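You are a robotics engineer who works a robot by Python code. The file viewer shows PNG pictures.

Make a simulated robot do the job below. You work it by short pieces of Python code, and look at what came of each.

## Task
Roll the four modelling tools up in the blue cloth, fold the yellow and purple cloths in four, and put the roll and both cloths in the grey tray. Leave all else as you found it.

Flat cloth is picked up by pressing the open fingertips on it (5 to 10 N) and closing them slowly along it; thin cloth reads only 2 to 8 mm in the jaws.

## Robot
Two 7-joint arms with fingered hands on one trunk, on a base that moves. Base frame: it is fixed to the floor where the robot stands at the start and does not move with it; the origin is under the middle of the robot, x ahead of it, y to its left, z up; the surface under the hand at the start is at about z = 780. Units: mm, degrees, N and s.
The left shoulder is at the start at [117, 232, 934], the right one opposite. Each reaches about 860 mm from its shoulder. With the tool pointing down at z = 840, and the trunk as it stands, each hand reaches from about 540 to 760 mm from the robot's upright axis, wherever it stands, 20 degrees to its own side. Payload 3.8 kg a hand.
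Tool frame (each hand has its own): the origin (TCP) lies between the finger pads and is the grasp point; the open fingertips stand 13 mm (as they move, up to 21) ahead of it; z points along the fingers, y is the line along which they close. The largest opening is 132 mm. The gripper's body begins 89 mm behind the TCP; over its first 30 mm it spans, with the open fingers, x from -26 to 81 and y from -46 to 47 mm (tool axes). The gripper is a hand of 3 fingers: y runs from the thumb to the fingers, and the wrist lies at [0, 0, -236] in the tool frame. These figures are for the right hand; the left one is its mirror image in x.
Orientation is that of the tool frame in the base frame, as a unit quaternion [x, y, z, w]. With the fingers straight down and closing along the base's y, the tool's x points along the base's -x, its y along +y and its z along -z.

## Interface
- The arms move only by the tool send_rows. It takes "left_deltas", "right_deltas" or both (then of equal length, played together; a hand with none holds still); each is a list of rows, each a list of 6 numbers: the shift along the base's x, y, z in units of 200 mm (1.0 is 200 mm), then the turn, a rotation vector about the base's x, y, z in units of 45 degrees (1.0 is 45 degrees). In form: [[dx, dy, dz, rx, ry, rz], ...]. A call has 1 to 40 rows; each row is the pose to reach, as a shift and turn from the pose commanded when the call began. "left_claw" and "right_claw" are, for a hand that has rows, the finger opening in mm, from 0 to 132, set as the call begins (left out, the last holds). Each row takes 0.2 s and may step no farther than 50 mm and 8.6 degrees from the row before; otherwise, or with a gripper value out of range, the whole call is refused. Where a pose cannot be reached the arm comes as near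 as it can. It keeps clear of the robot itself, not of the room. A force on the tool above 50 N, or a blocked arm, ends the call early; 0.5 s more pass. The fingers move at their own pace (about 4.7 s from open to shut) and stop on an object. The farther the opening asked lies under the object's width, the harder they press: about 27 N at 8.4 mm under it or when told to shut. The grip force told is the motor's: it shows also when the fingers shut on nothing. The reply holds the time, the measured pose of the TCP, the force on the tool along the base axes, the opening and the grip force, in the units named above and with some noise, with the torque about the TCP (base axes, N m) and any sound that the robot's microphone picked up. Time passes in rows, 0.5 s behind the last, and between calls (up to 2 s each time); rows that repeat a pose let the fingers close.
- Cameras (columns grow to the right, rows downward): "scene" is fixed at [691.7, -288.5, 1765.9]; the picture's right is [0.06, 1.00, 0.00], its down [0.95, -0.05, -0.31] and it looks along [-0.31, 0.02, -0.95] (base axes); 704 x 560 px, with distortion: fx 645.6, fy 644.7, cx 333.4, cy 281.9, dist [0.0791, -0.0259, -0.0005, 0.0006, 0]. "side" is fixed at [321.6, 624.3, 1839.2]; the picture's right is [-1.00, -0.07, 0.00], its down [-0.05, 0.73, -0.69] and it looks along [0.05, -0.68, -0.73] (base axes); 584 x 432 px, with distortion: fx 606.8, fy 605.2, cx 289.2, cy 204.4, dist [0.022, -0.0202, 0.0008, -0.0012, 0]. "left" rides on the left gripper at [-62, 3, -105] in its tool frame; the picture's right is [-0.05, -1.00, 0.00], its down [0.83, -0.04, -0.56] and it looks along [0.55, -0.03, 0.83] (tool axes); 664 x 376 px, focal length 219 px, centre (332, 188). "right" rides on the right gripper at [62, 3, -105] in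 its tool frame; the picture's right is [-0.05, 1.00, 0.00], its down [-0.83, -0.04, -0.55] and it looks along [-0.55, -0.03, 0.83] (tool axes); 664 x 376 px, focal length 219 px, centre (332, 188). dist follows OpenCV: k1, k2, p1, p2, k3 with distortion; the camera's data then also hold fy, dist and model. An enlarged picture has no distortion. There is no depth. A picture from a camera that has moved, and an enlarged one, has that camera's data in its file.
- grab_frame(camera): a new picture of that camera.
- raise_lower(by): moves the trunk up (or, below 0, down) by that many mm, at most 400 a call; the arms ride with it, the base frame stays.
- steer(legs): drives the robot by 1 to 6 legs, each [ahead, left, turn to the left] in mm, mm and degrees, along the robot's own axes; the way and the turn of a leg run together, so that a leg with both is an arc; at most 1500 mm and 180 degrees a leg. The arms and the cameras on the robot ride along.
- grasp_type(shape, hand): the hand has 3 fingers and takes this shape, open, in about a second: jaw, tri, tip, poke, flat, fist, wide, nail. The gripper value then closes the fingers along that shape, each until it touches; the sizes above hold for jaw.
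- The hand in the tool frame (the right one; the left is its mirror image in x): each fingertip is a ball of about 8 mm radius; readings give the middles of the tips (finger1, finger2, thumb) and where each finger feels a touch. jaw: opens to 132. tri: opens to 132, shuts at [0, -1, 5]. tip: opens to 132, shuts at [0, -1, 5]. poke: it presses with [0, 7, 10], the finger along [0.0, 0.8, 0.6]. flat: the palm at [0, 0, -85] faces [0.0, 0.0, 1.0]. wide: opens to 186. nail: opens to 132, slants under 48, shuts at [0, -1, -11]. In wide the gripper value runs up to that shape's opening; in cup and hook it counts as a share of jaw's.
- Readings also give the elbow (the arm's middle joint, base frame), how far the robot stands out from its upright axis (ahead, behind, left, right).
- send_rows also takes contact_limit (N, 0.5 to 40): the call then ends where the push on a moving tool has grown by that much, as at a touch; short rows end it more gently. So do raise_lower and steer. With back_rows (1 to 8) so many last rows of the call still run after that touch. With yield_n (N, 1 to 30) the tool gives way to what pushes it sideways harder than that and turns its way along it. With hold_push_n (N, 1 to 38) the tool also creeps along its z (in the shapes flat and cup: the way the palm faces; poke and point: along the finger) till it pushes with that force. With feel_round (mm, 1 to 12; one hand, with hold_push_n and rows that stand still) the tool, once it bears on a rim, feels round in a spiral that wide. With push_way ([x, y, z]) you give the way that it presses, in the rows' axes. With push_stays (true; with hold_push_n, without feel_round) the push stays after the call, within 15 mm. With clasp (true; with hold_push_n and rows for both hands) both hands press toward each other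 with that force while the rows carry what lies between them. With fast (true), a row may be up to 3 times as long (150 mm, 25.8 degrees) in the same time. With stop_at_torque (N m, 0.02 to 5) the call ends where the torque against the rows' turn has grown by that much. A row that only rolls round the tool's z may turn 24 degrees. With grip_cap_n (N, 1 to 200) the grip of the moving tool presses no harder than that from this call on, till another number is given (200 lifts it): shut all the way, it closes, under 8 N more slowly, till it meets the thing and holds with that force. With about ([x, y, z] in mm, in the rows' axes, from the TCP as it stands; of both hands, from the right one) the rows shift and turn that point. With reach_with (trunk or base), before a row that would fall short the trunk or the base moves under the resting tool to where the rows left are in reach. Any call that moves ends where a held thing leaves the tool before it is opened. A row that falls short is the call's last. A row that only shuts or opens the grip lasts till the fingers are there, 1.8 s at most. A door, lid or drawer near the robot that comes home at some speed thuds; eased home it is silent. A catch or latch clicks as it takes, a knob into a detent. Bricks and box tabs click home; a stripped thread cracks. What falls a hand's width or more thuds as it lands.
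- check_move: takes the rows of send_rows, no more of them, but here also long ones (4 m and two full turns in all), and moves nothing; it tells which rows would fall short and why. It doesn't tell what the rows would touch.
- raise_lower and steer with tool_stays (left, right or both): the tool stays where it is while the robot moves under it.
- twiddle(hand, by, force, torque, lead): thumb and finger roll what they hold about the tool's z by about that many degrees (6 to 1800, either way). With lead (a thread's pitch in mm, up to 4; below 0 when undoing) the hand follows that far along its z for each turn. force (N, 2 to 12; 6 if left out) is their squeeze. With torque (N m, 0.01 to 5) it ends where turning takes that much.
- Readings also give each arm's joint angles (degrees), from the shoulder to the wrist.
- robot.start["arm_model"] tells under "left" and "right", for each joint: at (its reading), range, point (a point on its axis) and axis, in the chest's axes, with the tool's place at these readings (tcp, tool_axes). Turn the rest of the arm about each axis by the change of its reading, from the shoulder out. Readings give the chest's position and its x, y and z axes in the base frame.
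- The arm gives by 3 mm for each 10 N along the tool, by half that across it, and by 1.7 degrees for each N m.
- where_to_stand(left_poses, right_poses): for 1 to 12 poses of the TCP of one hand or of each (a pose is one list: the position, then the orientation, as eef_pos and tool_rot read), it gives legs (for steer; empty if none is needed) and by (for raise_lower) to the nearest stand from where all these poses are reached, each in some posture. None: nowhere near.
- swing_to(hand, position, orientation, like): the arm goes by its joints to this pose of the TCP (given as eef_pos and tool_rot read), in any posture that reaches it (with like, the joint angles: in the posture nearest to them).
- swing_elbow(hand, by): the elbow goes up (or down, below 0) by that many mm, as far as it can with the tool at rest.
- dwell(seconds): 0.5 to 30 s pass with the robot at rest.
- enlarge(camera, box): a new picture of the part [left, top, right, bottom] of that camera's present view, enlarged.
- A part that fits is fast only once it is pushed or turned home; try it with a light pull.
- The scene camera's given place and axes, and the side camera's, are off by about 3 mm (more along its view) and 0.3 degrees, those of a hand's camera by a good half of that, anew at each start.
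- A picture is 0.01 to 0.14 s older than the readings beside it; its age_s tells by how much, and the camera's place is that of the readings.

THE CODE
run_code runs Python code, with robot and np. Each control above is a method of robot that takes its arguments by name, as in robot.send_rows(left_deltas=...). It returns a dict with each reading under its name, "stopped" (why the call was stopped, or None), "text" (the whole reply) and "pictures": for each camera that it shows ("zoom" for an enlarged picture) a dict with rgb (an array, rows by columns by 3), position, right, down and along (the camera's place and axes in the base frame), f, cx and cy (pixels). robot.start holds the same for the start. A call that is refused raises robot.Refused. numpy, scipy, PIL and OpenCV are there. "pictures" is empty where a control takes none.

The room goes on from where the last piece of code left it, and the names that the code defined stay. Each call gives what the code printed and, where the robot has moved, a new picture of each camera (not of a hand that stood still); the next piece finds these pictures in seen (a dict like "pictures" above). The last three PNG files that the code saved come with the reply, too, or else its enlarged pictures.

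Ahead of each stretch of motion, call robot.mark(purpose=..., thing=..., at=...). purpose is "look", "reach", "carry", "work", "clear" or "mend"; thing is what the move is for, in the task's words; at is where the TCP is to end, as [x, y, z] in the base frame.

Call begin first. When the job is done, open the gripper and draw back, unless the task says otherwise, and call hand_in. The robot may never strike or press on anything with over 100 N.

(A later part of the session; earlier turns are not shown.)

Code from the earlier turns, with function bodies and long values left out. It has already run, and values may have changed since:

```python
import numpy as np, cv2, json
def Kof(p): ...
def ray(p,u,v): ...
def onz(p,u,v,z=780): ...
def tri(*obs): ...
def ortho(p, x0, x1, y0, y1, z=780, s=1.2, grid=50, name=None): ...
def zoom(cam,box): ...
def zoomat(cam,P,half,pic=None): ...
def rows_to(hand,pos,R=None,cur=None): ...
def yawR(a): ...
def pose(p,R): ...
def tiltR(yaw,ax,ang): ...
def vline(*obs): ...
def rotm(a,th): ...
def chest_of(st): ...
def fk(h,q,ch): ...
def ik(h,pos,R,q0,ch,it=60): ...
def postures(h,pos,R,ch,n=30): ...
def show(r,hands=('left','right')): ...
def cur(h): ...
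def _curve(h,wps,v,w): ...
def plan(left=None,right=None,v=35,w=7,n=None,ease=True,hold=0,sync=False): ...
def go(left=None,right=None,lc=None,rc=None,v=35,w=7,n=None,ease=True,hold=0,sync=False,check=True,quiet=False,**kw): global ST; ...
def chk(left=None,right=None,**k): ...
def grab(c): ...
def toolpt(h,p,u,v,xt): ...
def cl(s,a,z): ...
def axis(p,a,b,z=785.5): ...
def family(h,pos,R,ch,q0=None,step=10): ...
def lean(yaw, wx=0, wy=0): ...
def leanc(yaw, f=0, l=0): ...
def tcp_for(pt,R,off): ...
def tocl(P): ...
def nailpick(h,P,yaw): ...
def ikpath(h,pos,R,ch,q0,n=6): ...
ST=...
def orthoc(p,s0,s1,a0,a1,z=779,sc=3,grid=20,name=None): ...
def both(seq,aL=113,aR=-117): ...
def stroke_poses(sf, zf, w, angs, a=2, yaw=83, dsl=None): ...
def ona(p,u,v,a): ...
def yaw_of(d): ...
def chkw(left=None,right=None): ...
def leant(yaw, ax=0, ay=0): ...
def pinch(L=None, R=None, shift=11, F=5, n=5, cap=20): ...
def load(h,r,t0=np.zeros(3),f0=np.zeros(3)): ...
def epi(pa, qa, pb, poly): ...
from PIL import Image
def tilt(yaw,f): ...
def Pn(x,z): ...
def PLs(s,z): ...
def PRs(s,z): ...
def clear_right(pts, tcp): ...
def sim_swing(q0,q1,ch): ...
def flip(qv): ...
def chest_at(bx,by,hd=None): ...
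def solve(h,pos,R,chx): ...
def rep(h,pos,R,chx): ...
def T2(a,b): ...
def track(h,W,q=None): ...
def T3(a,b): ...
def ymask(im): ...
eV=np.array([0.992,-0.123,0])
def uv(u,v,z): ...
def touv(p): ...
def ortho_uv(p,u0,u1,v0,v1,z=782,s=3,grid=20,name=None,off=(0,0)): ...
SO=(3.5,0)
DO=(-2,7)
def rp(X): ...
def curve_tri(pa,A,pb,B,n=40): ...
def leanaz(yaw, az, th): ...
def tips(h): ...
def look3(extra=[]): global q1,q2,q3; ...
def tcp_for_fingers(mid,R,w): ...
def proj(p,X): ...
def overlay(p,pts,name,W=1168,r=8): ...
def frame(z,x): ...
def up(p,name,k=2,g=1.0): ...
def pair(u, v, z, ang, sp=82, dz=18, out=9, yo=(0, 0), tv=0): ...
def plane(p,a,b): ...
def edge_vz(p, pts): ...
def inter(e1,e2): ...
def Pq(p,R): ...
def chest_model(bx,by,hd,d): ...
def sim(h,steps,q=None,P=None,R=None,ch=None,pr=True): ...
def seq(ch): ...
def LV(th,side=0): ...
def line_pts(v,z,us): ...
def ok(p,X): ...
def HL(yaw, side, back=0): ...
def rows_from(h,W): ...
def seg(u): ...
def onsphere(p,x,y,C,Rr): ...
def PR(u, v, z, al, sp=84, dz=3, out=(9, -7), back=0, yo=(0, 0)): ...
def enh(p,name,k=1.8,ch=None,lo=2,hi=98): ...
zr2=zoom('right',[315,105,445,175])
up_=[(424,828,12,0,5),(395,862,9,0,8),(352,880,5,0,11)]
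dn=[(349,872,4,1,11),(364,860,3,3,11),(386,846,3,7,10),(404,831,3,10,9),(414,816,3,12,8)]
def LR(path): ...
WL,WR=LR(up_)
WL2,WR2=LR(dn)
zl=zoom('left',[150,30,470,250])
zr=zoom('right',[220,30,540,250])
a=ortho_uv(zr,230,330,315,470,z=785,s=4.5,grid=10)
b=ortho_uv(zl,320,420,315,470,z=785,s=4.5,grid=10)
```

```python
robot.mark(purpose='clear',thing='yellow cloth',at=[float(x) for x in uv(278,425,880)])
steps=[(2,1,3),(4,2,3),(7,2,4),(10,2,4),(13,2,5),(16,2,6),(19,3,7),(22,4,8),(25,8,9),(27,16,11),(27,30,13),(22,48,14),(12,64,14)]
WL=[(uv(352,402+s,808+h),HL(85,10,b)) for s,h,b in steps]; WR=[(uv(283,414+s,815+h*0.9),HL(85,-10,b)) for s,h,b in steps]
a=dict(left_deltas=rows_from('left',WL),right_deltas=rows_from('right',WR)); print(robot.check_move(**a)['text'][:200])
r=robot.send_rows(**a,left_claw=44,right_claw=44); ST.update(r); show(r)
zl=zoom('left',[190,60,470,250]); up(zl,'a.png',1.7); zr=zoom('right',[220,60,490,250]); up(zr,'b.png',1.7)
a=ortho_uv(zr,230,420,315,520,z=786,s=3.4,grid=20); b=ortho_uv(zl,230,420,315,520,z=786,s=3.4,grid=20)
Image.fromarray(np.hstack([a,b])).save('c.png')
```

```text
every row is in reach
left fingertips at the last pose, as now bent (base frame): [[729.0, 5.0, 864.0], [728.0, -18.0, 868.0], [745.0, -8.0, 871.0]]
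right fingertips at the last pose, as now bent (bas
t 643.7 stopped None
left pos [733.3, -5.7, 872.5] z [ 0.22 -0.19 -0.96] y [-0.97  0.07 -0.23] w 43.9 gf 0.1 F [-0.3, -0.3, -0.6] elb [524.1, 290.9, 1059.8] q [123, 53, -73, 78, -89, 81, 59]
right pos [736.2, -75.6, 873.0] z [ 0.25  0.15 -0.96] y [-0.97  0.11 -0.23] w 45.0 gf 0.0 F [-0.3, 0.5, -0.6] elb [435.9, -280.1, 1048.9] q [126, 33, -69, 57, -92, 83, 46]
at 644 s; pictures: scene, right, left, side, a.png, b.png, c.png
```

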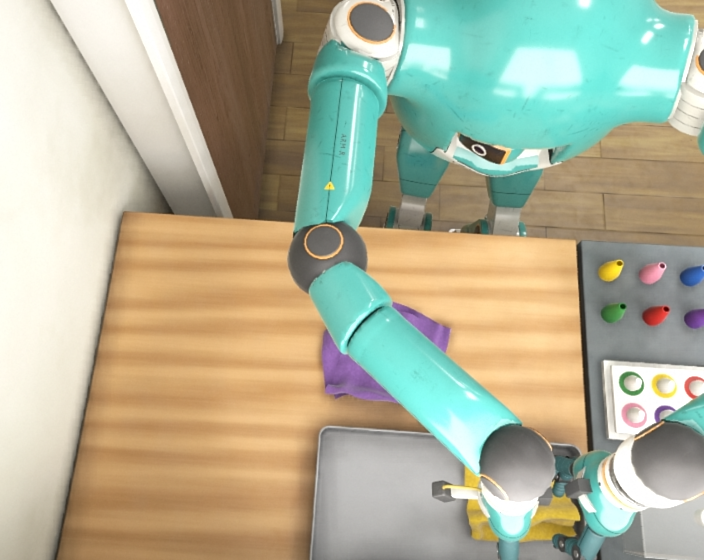

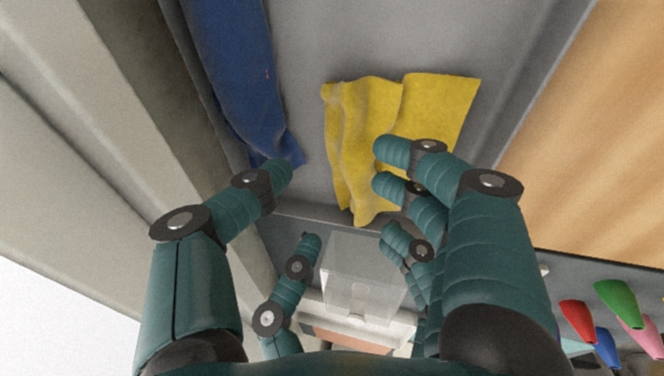

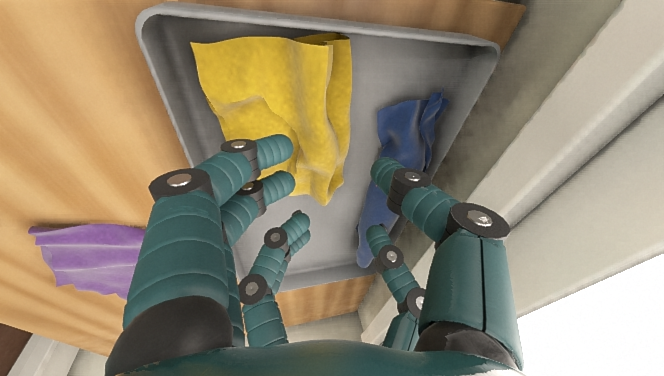

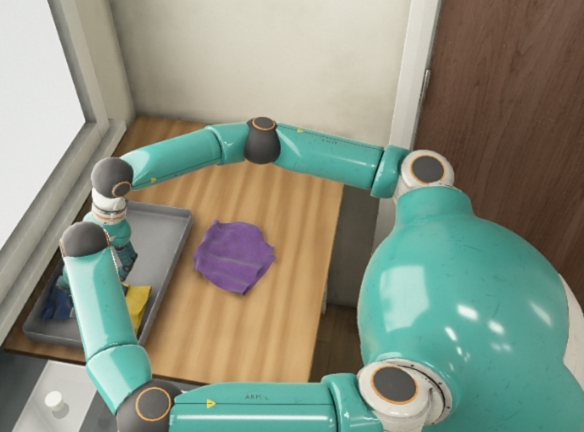

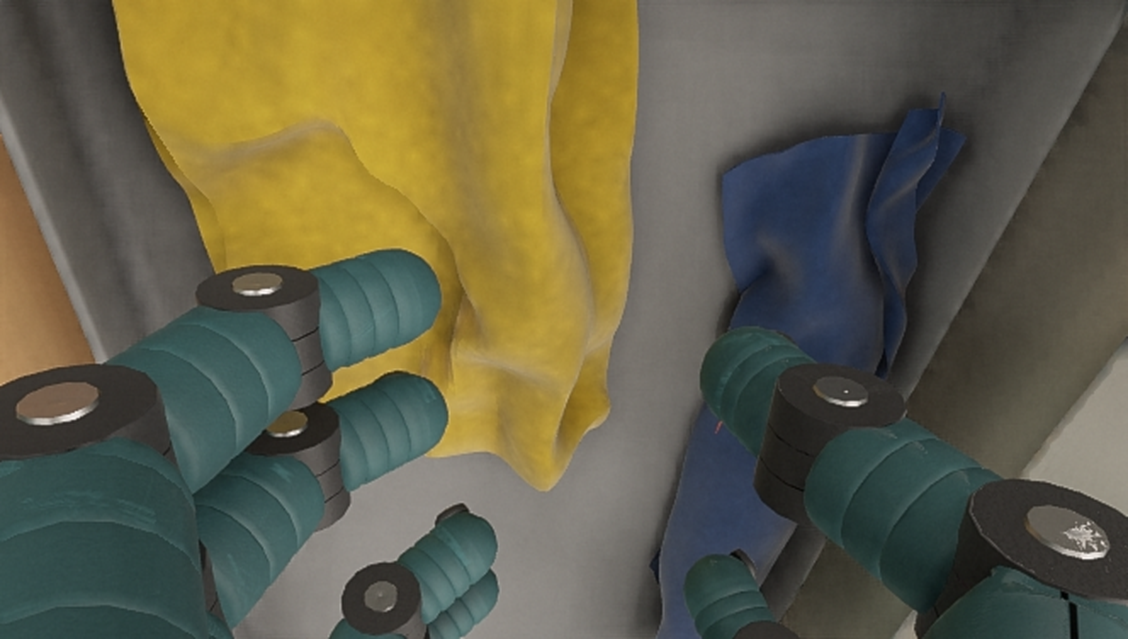

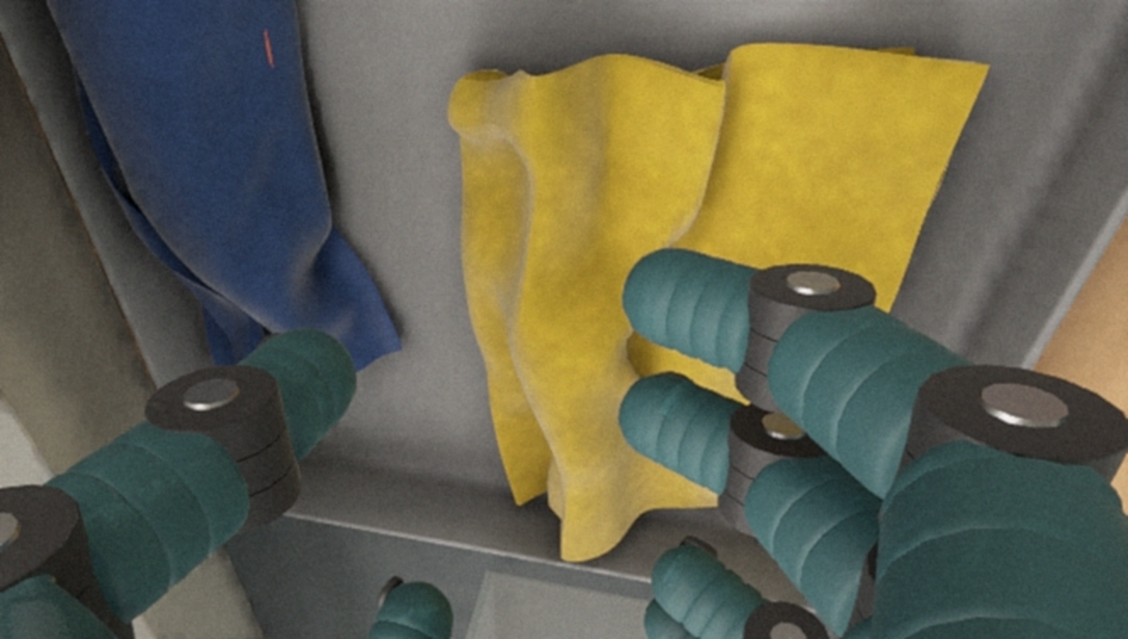

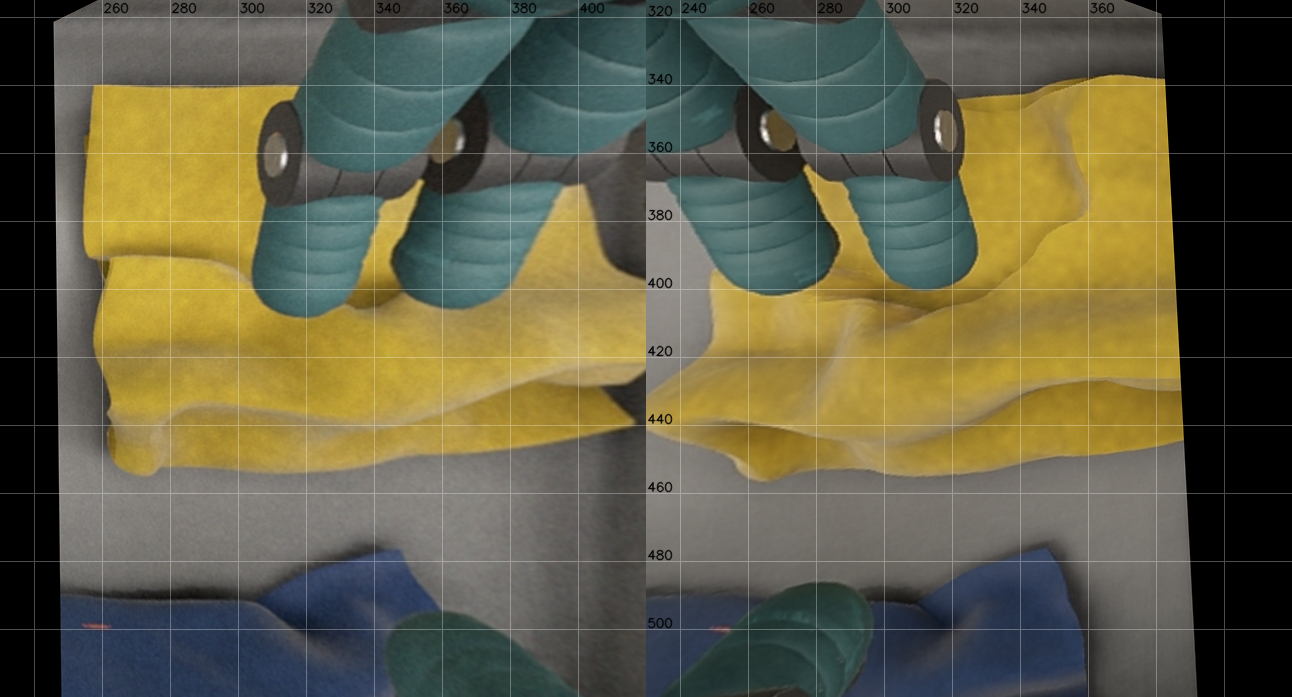

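```python
zl=zoom('left',[180,15,380,215]); up(zl,'a.png',1.9)
b=ortho_uv(zl,240,420,325,480,z=785,s=5.5,grid=10,name='b.png')
zs=zoom('scene',[455,450,595,560]); up(zs,'c.png',1.6)
for side,v_ in((-7,410),(-7,422),(-11,422)):
    sim('right',[('a',uv(280,v_,796),HL(83,side,-1),None)])
sim('left',[('a',uv(368,404,794),HL(83,7,-1),None),('b',uv(368,420,794),HL(83,7,-1),None)])
```

```text
r a         err 0.0 sw 610 [123, 21, -71, 33, -87, 90, 35] elb [ 444. -220. 1016.] clr 244
r a         err 0.1 sw 622 [126, 14, -71, 17, -88, 90, 26] elb [ 441. -176. 1020.] clr 244
r a         err 0.1 sw 617 [123, 19, -69, 26, -86, 89, 30] elb [ 444. -210. 1015.] clr 244
l a         err 0.0 sw 561 [118, 46, -75, 62, -82, 87, 46] elb [ 532.  261. 1022.] 
l b         err 0.0 sw 576 [119, 43, -75, 55, -82, 87, 42] elb [ 532.  244. 1021.]
at 644 s; pictures: a.png, b.png, c.png
```

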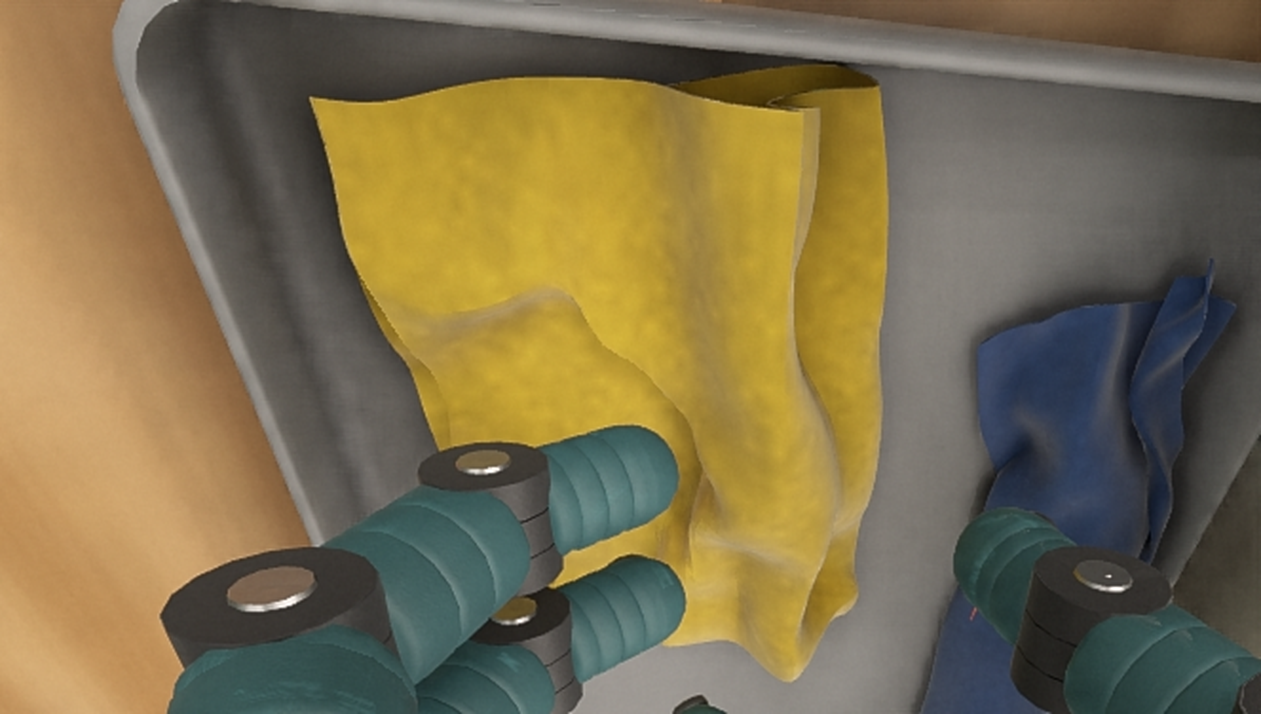

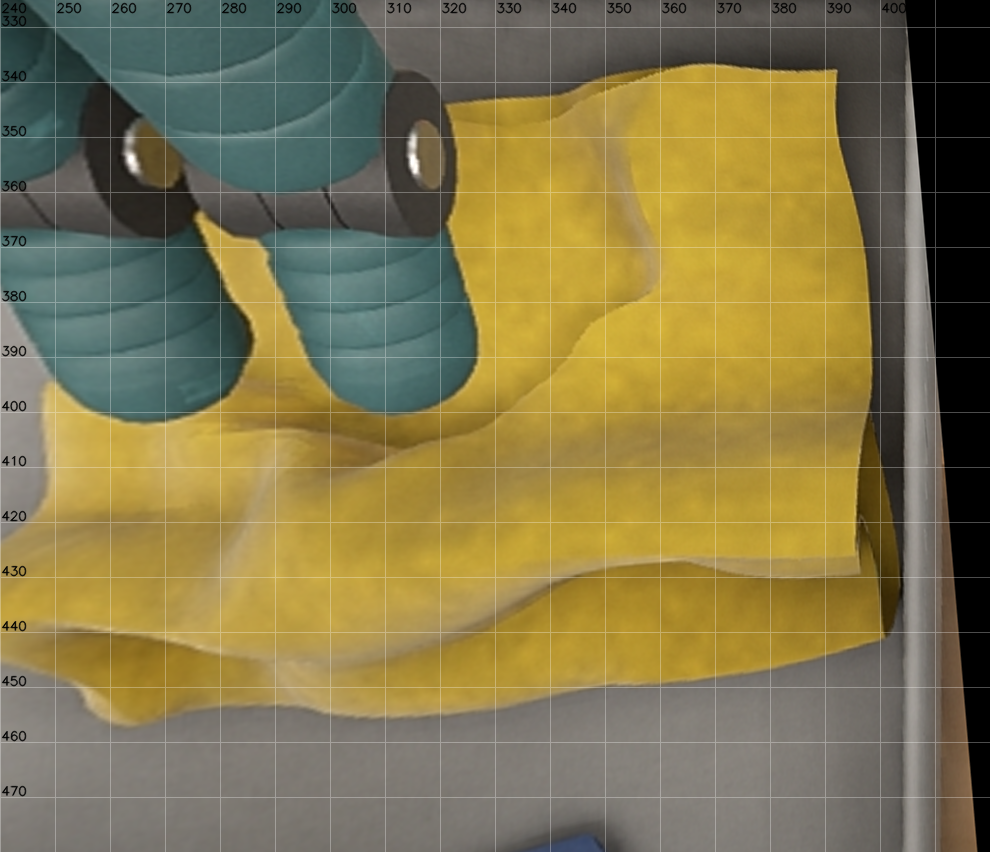

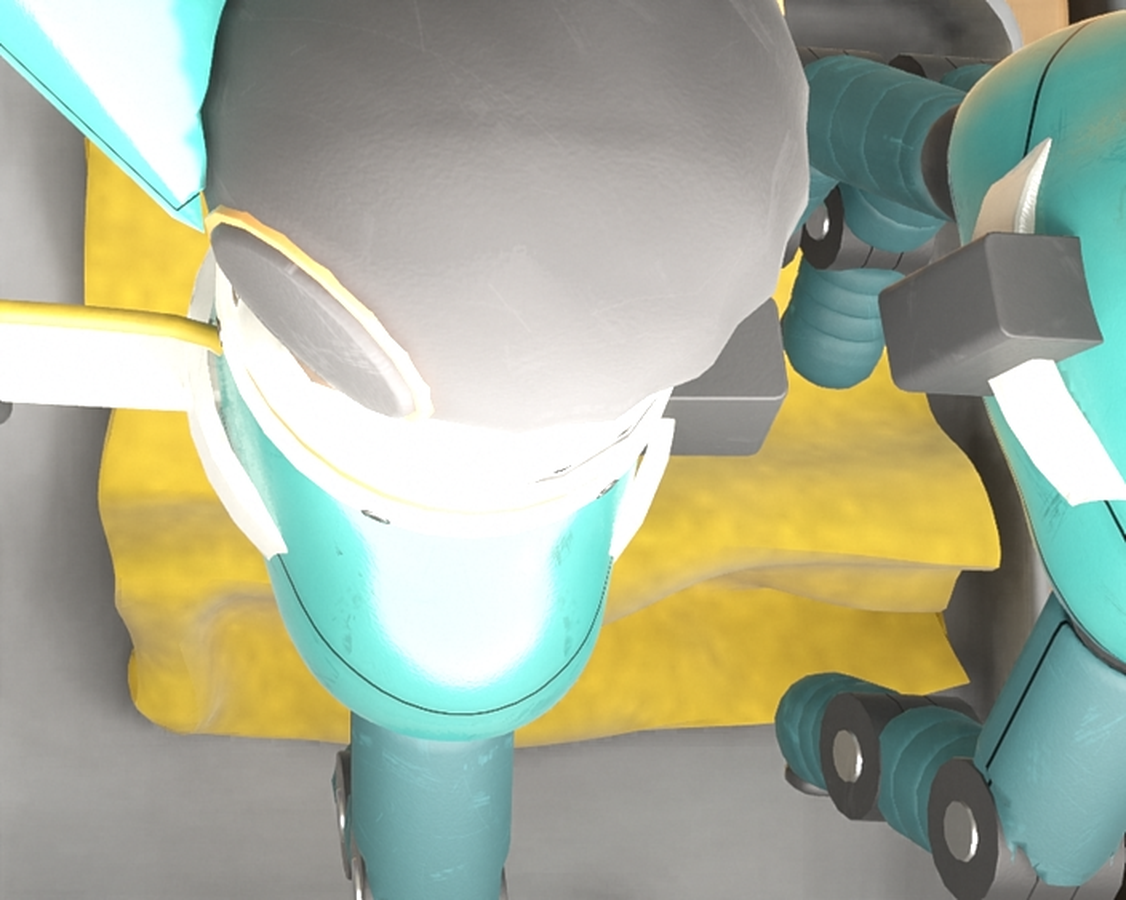

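```python
robot.mark(purpose='mend',thing='yellow cloth',at=[float(x) for x in uv(288,412,798)])
RL=HL(83,7,-1); RR=HL(83,-9,-1)
WL=[(uv(366,411,842),HL(84,8,4)),(uv(370,408,822),RL),(uv(370,407,808),RL)]; WR=[(uv(286,416,844),HL(84,-9,4)),(uv(288,413,824),RR),(uv(288,412,810),RR)]
r=go(left=WL,right=WR,lc=53,rc=53,v=14,sync=True)
for h in('left','right'): print([np.r_[touv(t),t[2]].round(0) for t in tips(h)])
zl=zoom('left',[170,50,470,250]); up(zl,'a.png',1.7); zr=zoom('right',[210,50,510,250]); up(zr,'b.png',1.7)
```

```text
t 645.3 stopped None
left pos [728.3, 12.8, 807.4] z [-0.03 -0.12 -0.99] y [-0.99  0.12  0.02] w 51.8 gf 0.0 F [-0.4, -0.1, -0.6] elb [530.9, 258.9, 1027.9] q [119, 46, -74, 61, -82, 88, 46]
right pos [723.4, -69.3, 810.4] z [ 0.01  0.16 -0.99] y [-0.99  0.12  0.01] w 52.6 gf 0.0 F [-0.4, 0.5, -0.4] elb [444.1, -216.2, 1023.0] q [124, 21, -70, 32, -86, 90, 34]
  >> ["left joints allow a turn about the tool's z of: [210.0, -130.0]", "right joints allow a turn about the tool's z of: [140.0, -200.0]", 'stops so far: 2']
[array([381., 373., 801.]), array([357., 373., 804.]), array([370., 442., 803.])]
[array([276., 378., 803.]), array([300., 378., 808.]), array([289., 447., 806.])]
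at 645 s; pictures: scene, right, left, side, a.png, b.png
```

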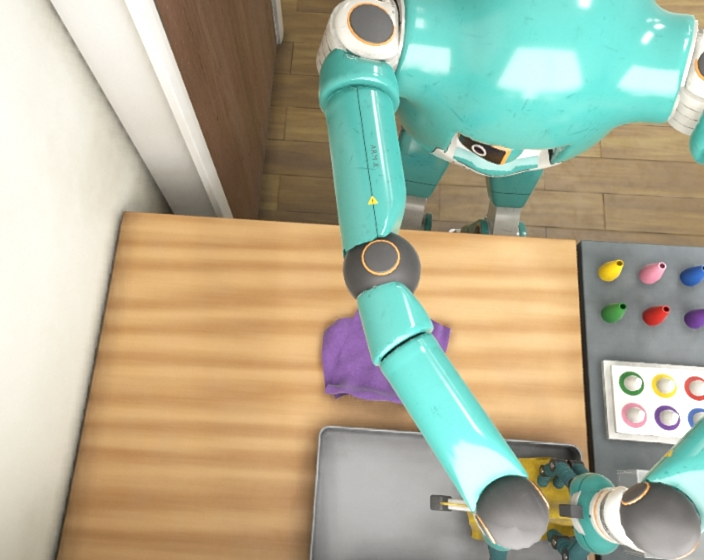

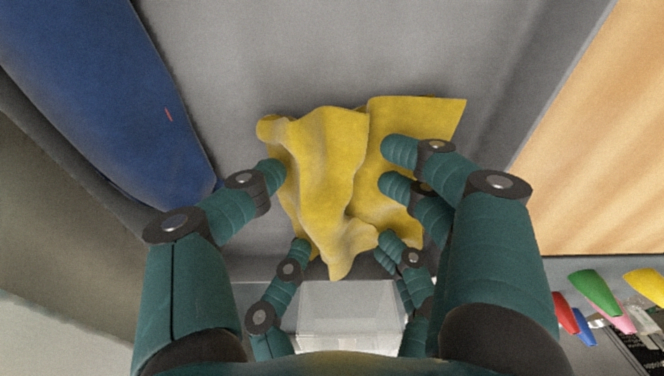

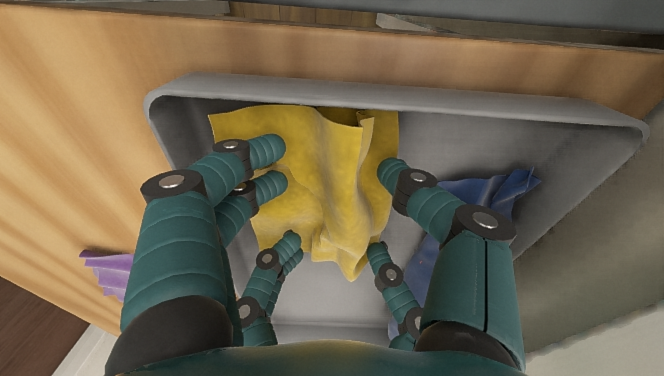

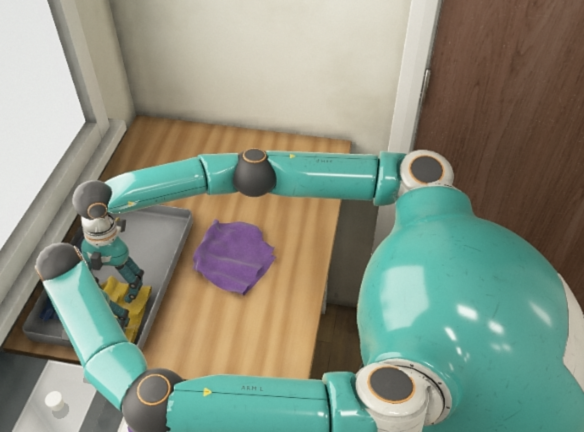

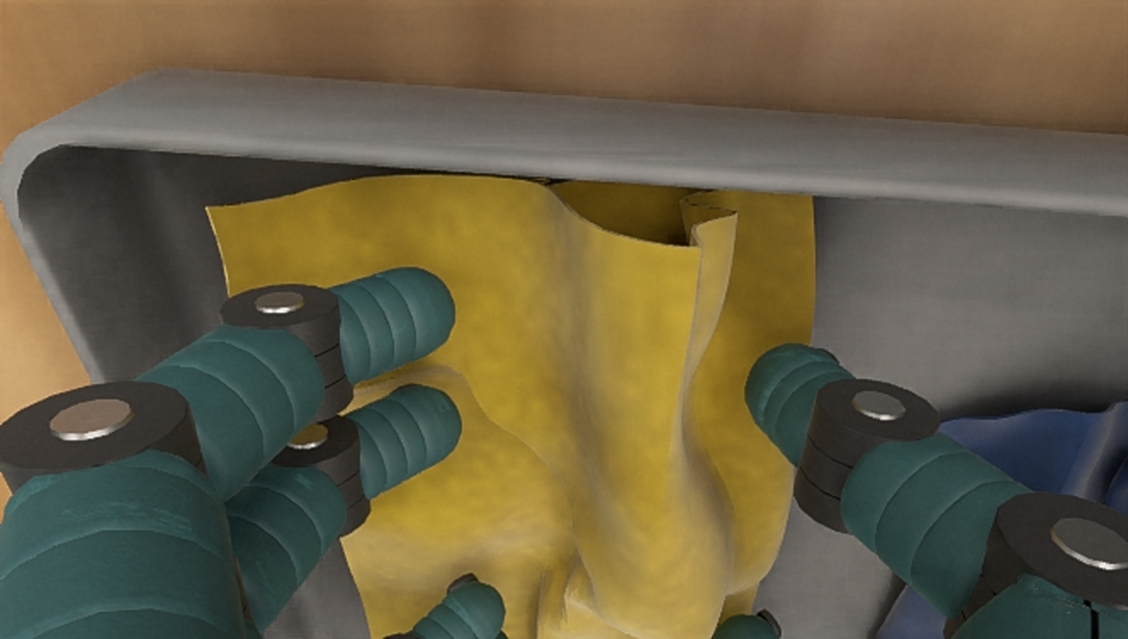

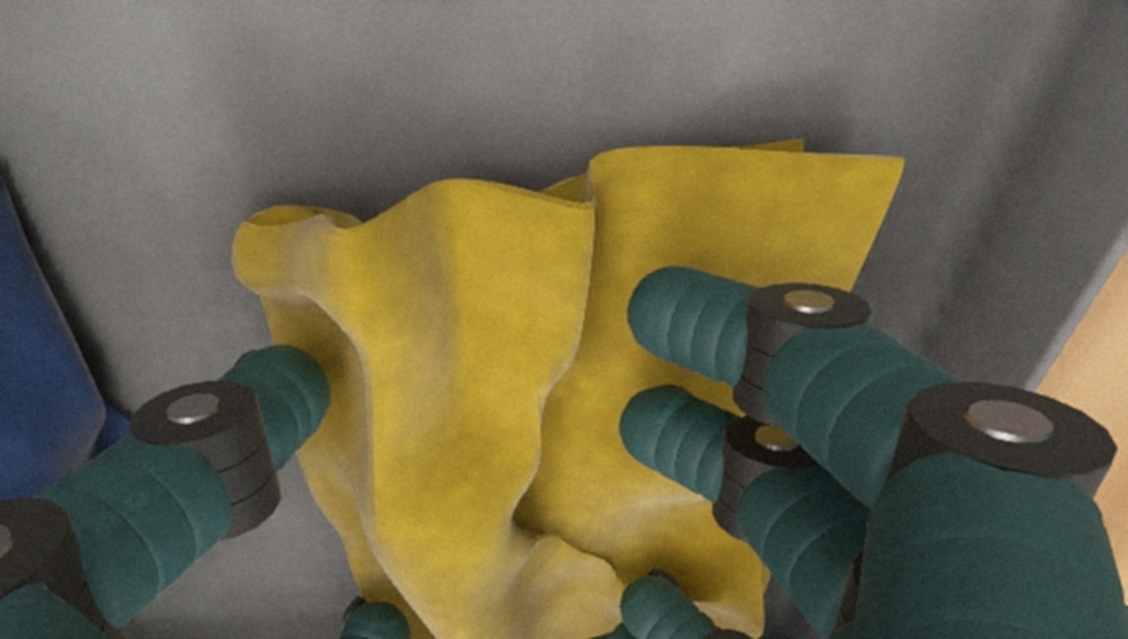

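```python
RL=HL(83,7,-2); RR=HL(83,-9,-2.5)
r=go(left=[(uv(370,406,799),RL)],right=[(uv(288,411,801),RR)],n=2,hold=3,hold_push_n=5)
n=16
dl=[[float(x) for x in np.r_[eV*12*(i+1)/n/200,0,0,0]] for i in range(n)]; dr=[[float(x) for x in np.r_[eV*5*(i+1)/n/200,0,0,0]] for i in range(n)]
print(robot.check_move(left_deltas=dl,right_deltas=dr)['text'][:80])
r=robot.send_rows(left_deltas=dl,right_deltas=dr,left_claw=96,right_claw=92,hold_push_n=5); ST.update(r); show(r)
for h in('left','right'): print([np.r_[touv(t),t[2]].round(0) for t in tips(h)])
zl=zoom('left',[150,50,500,270]); up(zl,'a.png',1.7); zr=zoom('right',[180,50,530,270]); up(zr,'b.png',1.7)
```

```text
t 646.8 stopped None
left pos [726.3, 12.6, 796.5] z [-0.06 -0.12 -0.99] y [-0.99  0.12  0.04] w 52.6 gf 0.0 F [-0.2, -0.5, 5.7] elb [532.2, 255.0, 1022.1] q [118, 45, -74, 59, -82, 88, 45]
right pos [721.6, -68.0, 798.3] z [-0.03  0.16 -0.99] y [-0.99  0.12  0.05] w 52.6 gf 0.2 F [0.3, 0.5, 5.3] elb [443.1, -194.1, 1017.9] q [124, 17, -70, 24, -86, 91, 30]
  >> ["left joints allow a turn about the tool's z of: [210.0, -130.0]", "right joints allow a turn about the tool's z of: [140.0, -200.0]", 'stops so far: 2']
every row is in reach
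left fingertips at the last pose, as now bent (base frame)
t 651.1 stopped None
left pos [737.7, 10.8, 796.0] z [-0.05 -0.12 -0.99] y [-0.99  0.12  0.04] w 68.8 gf 0.9 F [-1.8, 0.1, 4.7] elb [531.9, 243.0, 1020.8] q [119, 43, -74, 54, -82, 88, 42]
right pos [724.8, -68.9, 797.2] z [-0.03  0.16 -0.99] y [-0.99  0.12  0.05] w 50.0 gf 0.1 F [-1.6, 0.3, 4.9] elb [440.0, -165.9, 1020.1] q [126, 12, -70, 13, -86, 91, 24]
[array([379., 365., 791.]), array([356., 374., 794.]), array([369., 456., 791.])]
[array([277., 373., 793.]), array([301., 383., 796.]), array([289., 444., 792.])]
at 651 s; pictures: scene, right, left, side, a.png, b.png
```

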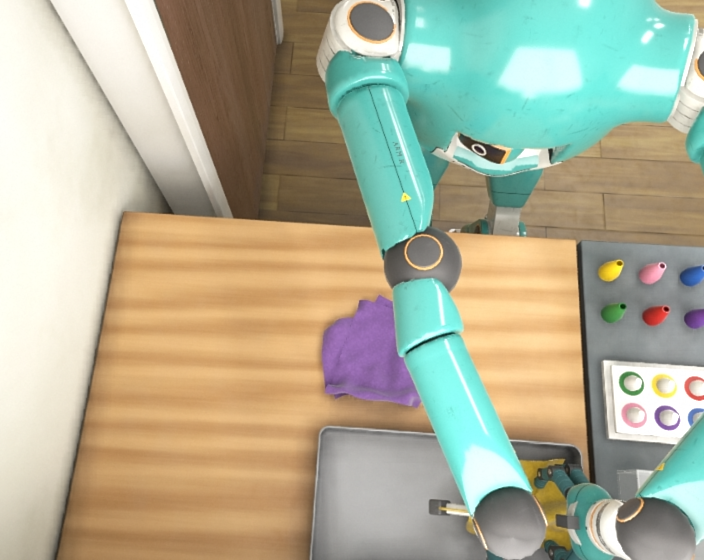

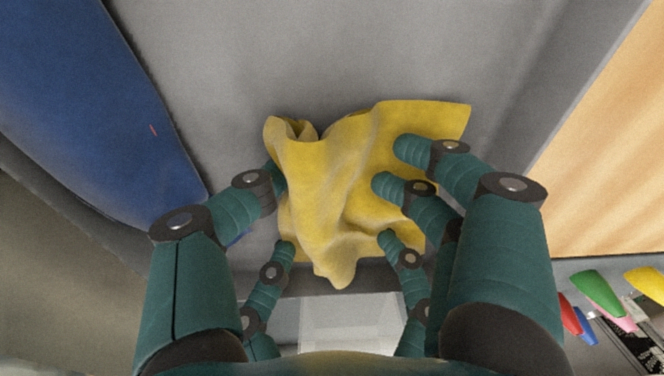

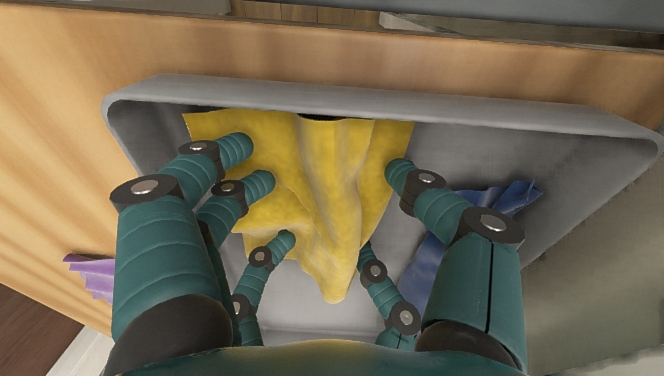

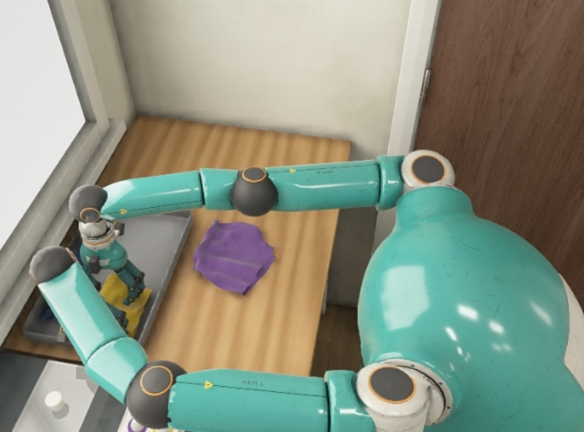

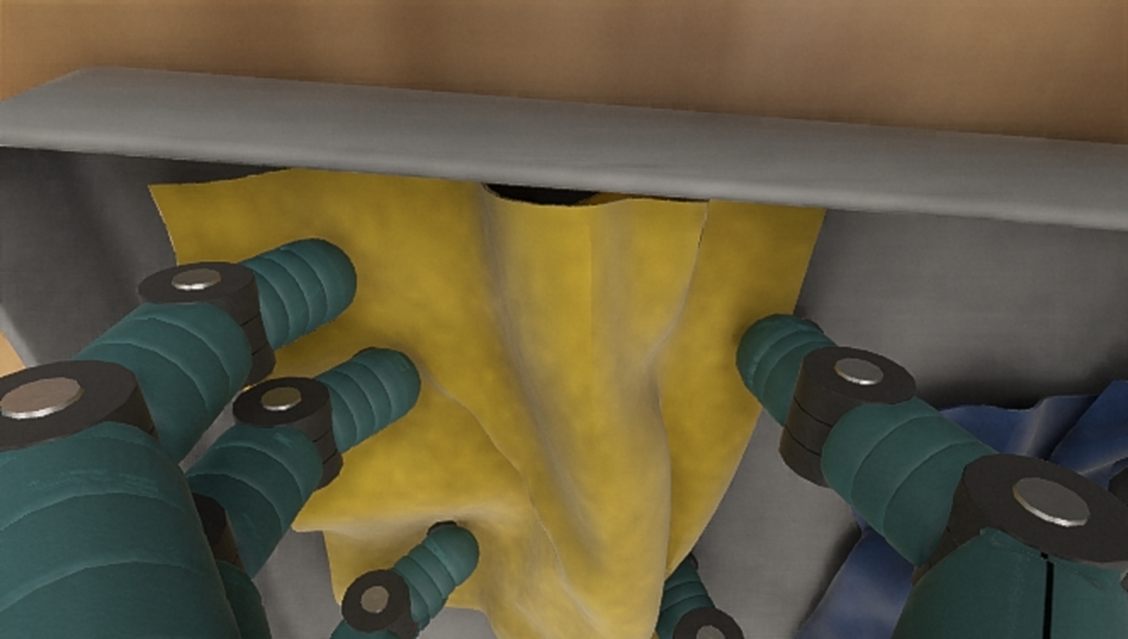

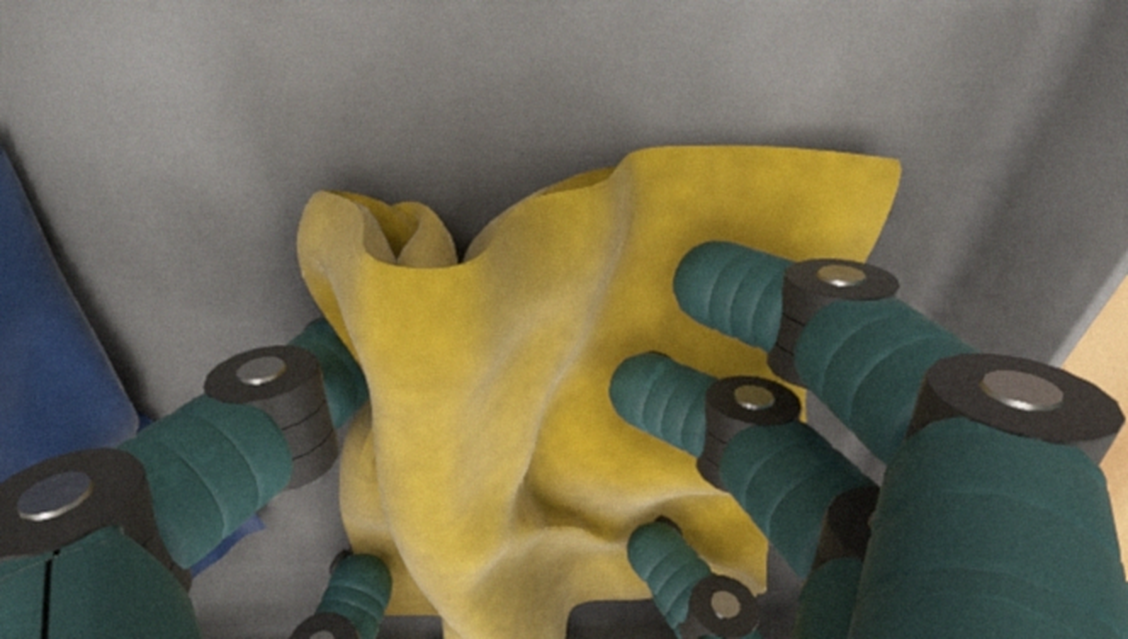

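```python
for h in('left','right'):
    p,R=cur(h); print(h,p.round(0),touv(p).round(0),[ (touv(t).round(0).tolist(),round(t[2])) for t in tips(h)], ST[h+'_gripper_width'], ST[h+'_wrist_force'], np.round(ST[h+'_joint angles']))
s=grab('scene'); d=grab('side'); l=grab('left'); r_=grab('right')
up(s,'a.png',1.5); up(d,'b.png',1.7)
Image.fromarray(np.vstack([l['rgb'],r_['rgb']])).resize((996,1128),Image.LANCZOS).save('c.png')
print(SO,DO)
```

```text
left [738.  11. 796.] [369. 416.] [([379.0, 365.0], 791), ([356.0, 374.0], 794), ([369.0, 456.0], 791)] 68.8 [-1.8, 0.1, 4.7] [119.  43. -74.  54. -82.  88.  42.]
right [725. -69. 797.] [288. 413.] [([277.0, 373.0], 793), ([301.0, 383.0], 796), ([289.0, 444.0], 792)] 50.0 [-1.6, 0.3, 4.9] [126.  12. -70.  13. -86.  91.  24.]
(3.5, 0) (-2, 7)
at 651 s; pictures: a.png, b.png, c.png
```

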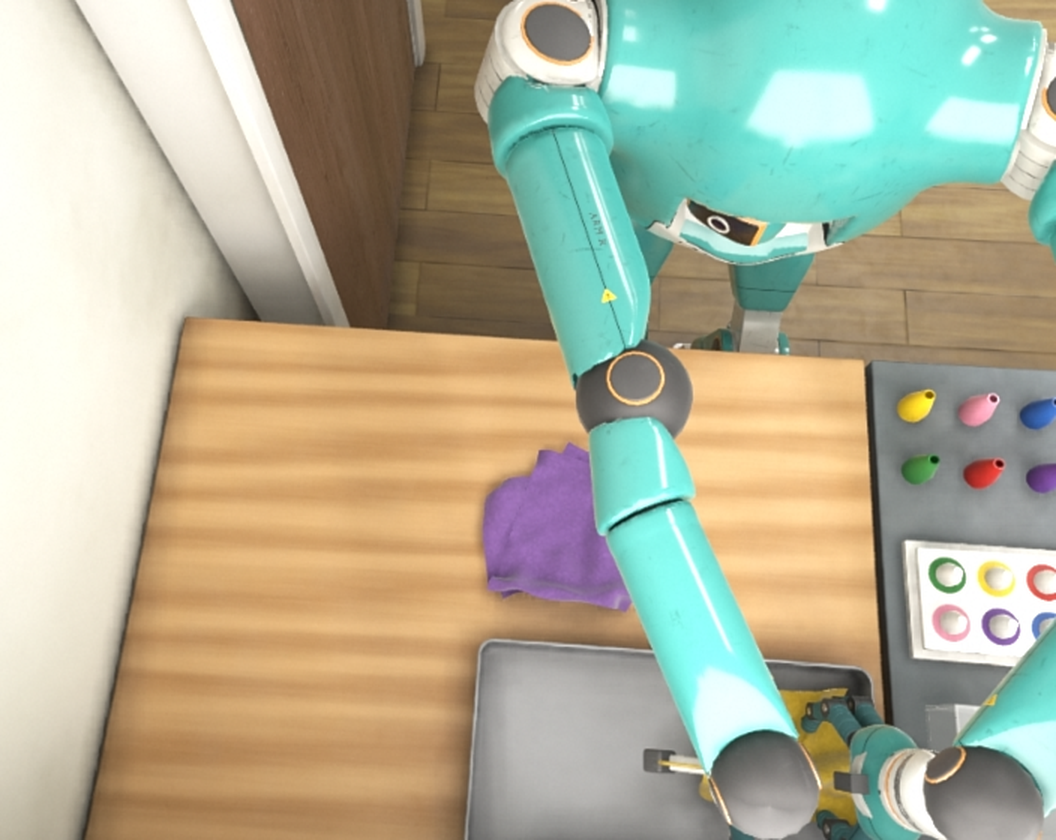

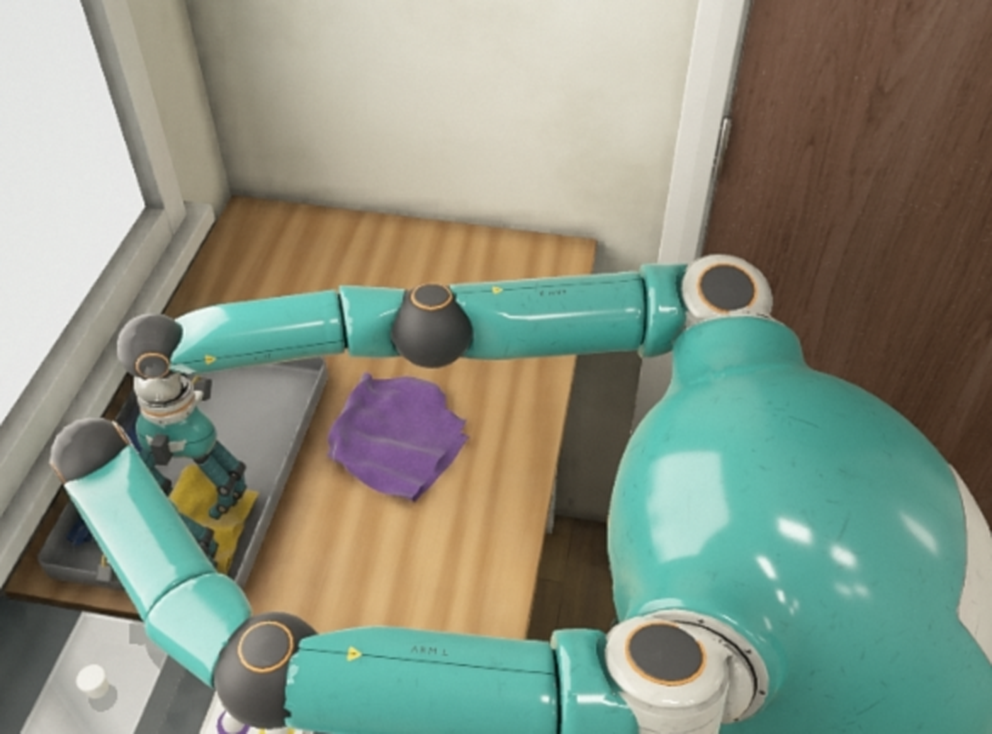

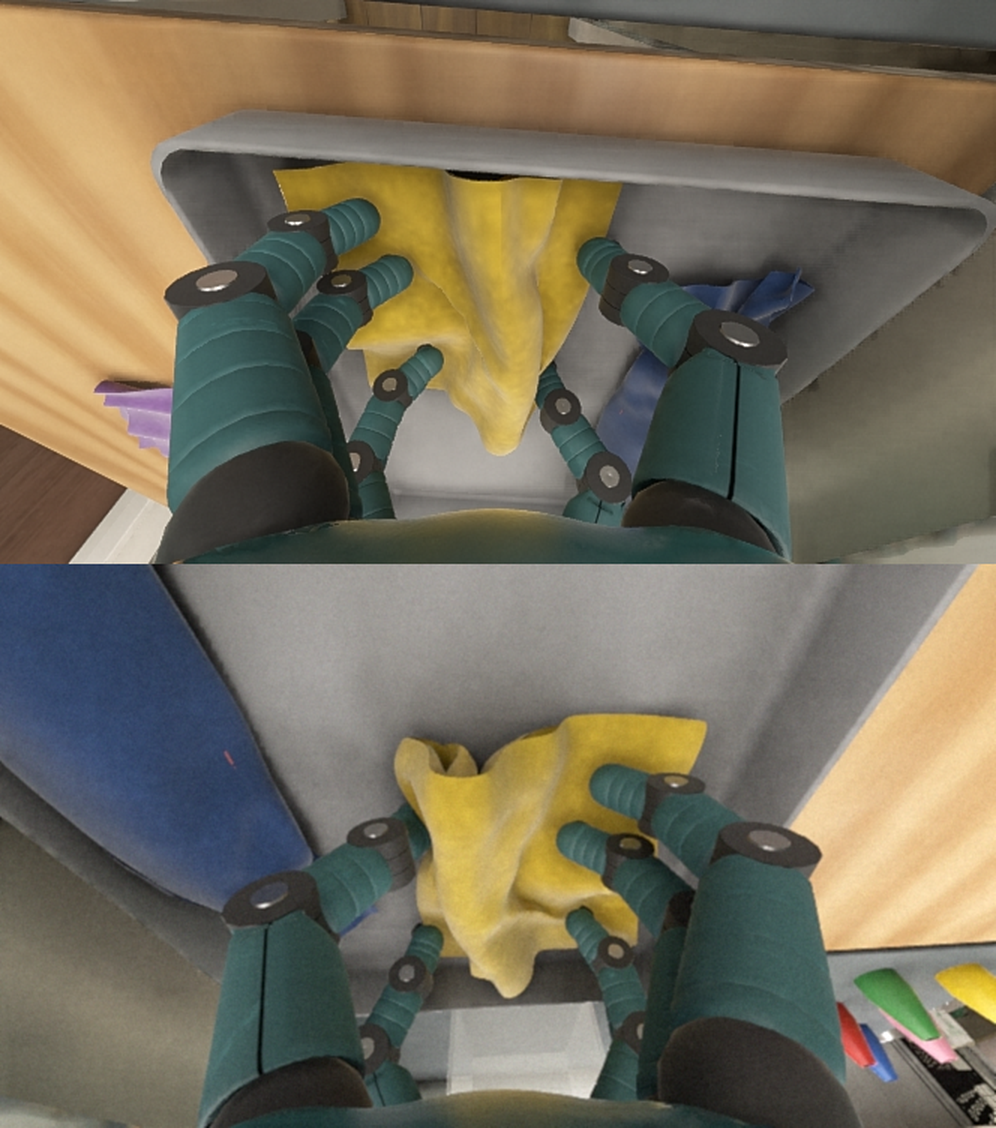

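```python
a=ortho_uv(l,230,430,310,520,z=785,s=3.5,grid=20); b=ortho_uv(r_,210,410,310,520,z=785,s=3.5,grid=20)
Image.fromarray(np.hstack([a,b])).save('a.png')
z=zoom('scene',(440,420,640,560)); up(z,'b.png',1.3)
z=zoom('right',(230,60,500,330)); up(z,'c.png',1.2)
```

```text
at 651 s; pictures: a.png, b.png, c.png
```

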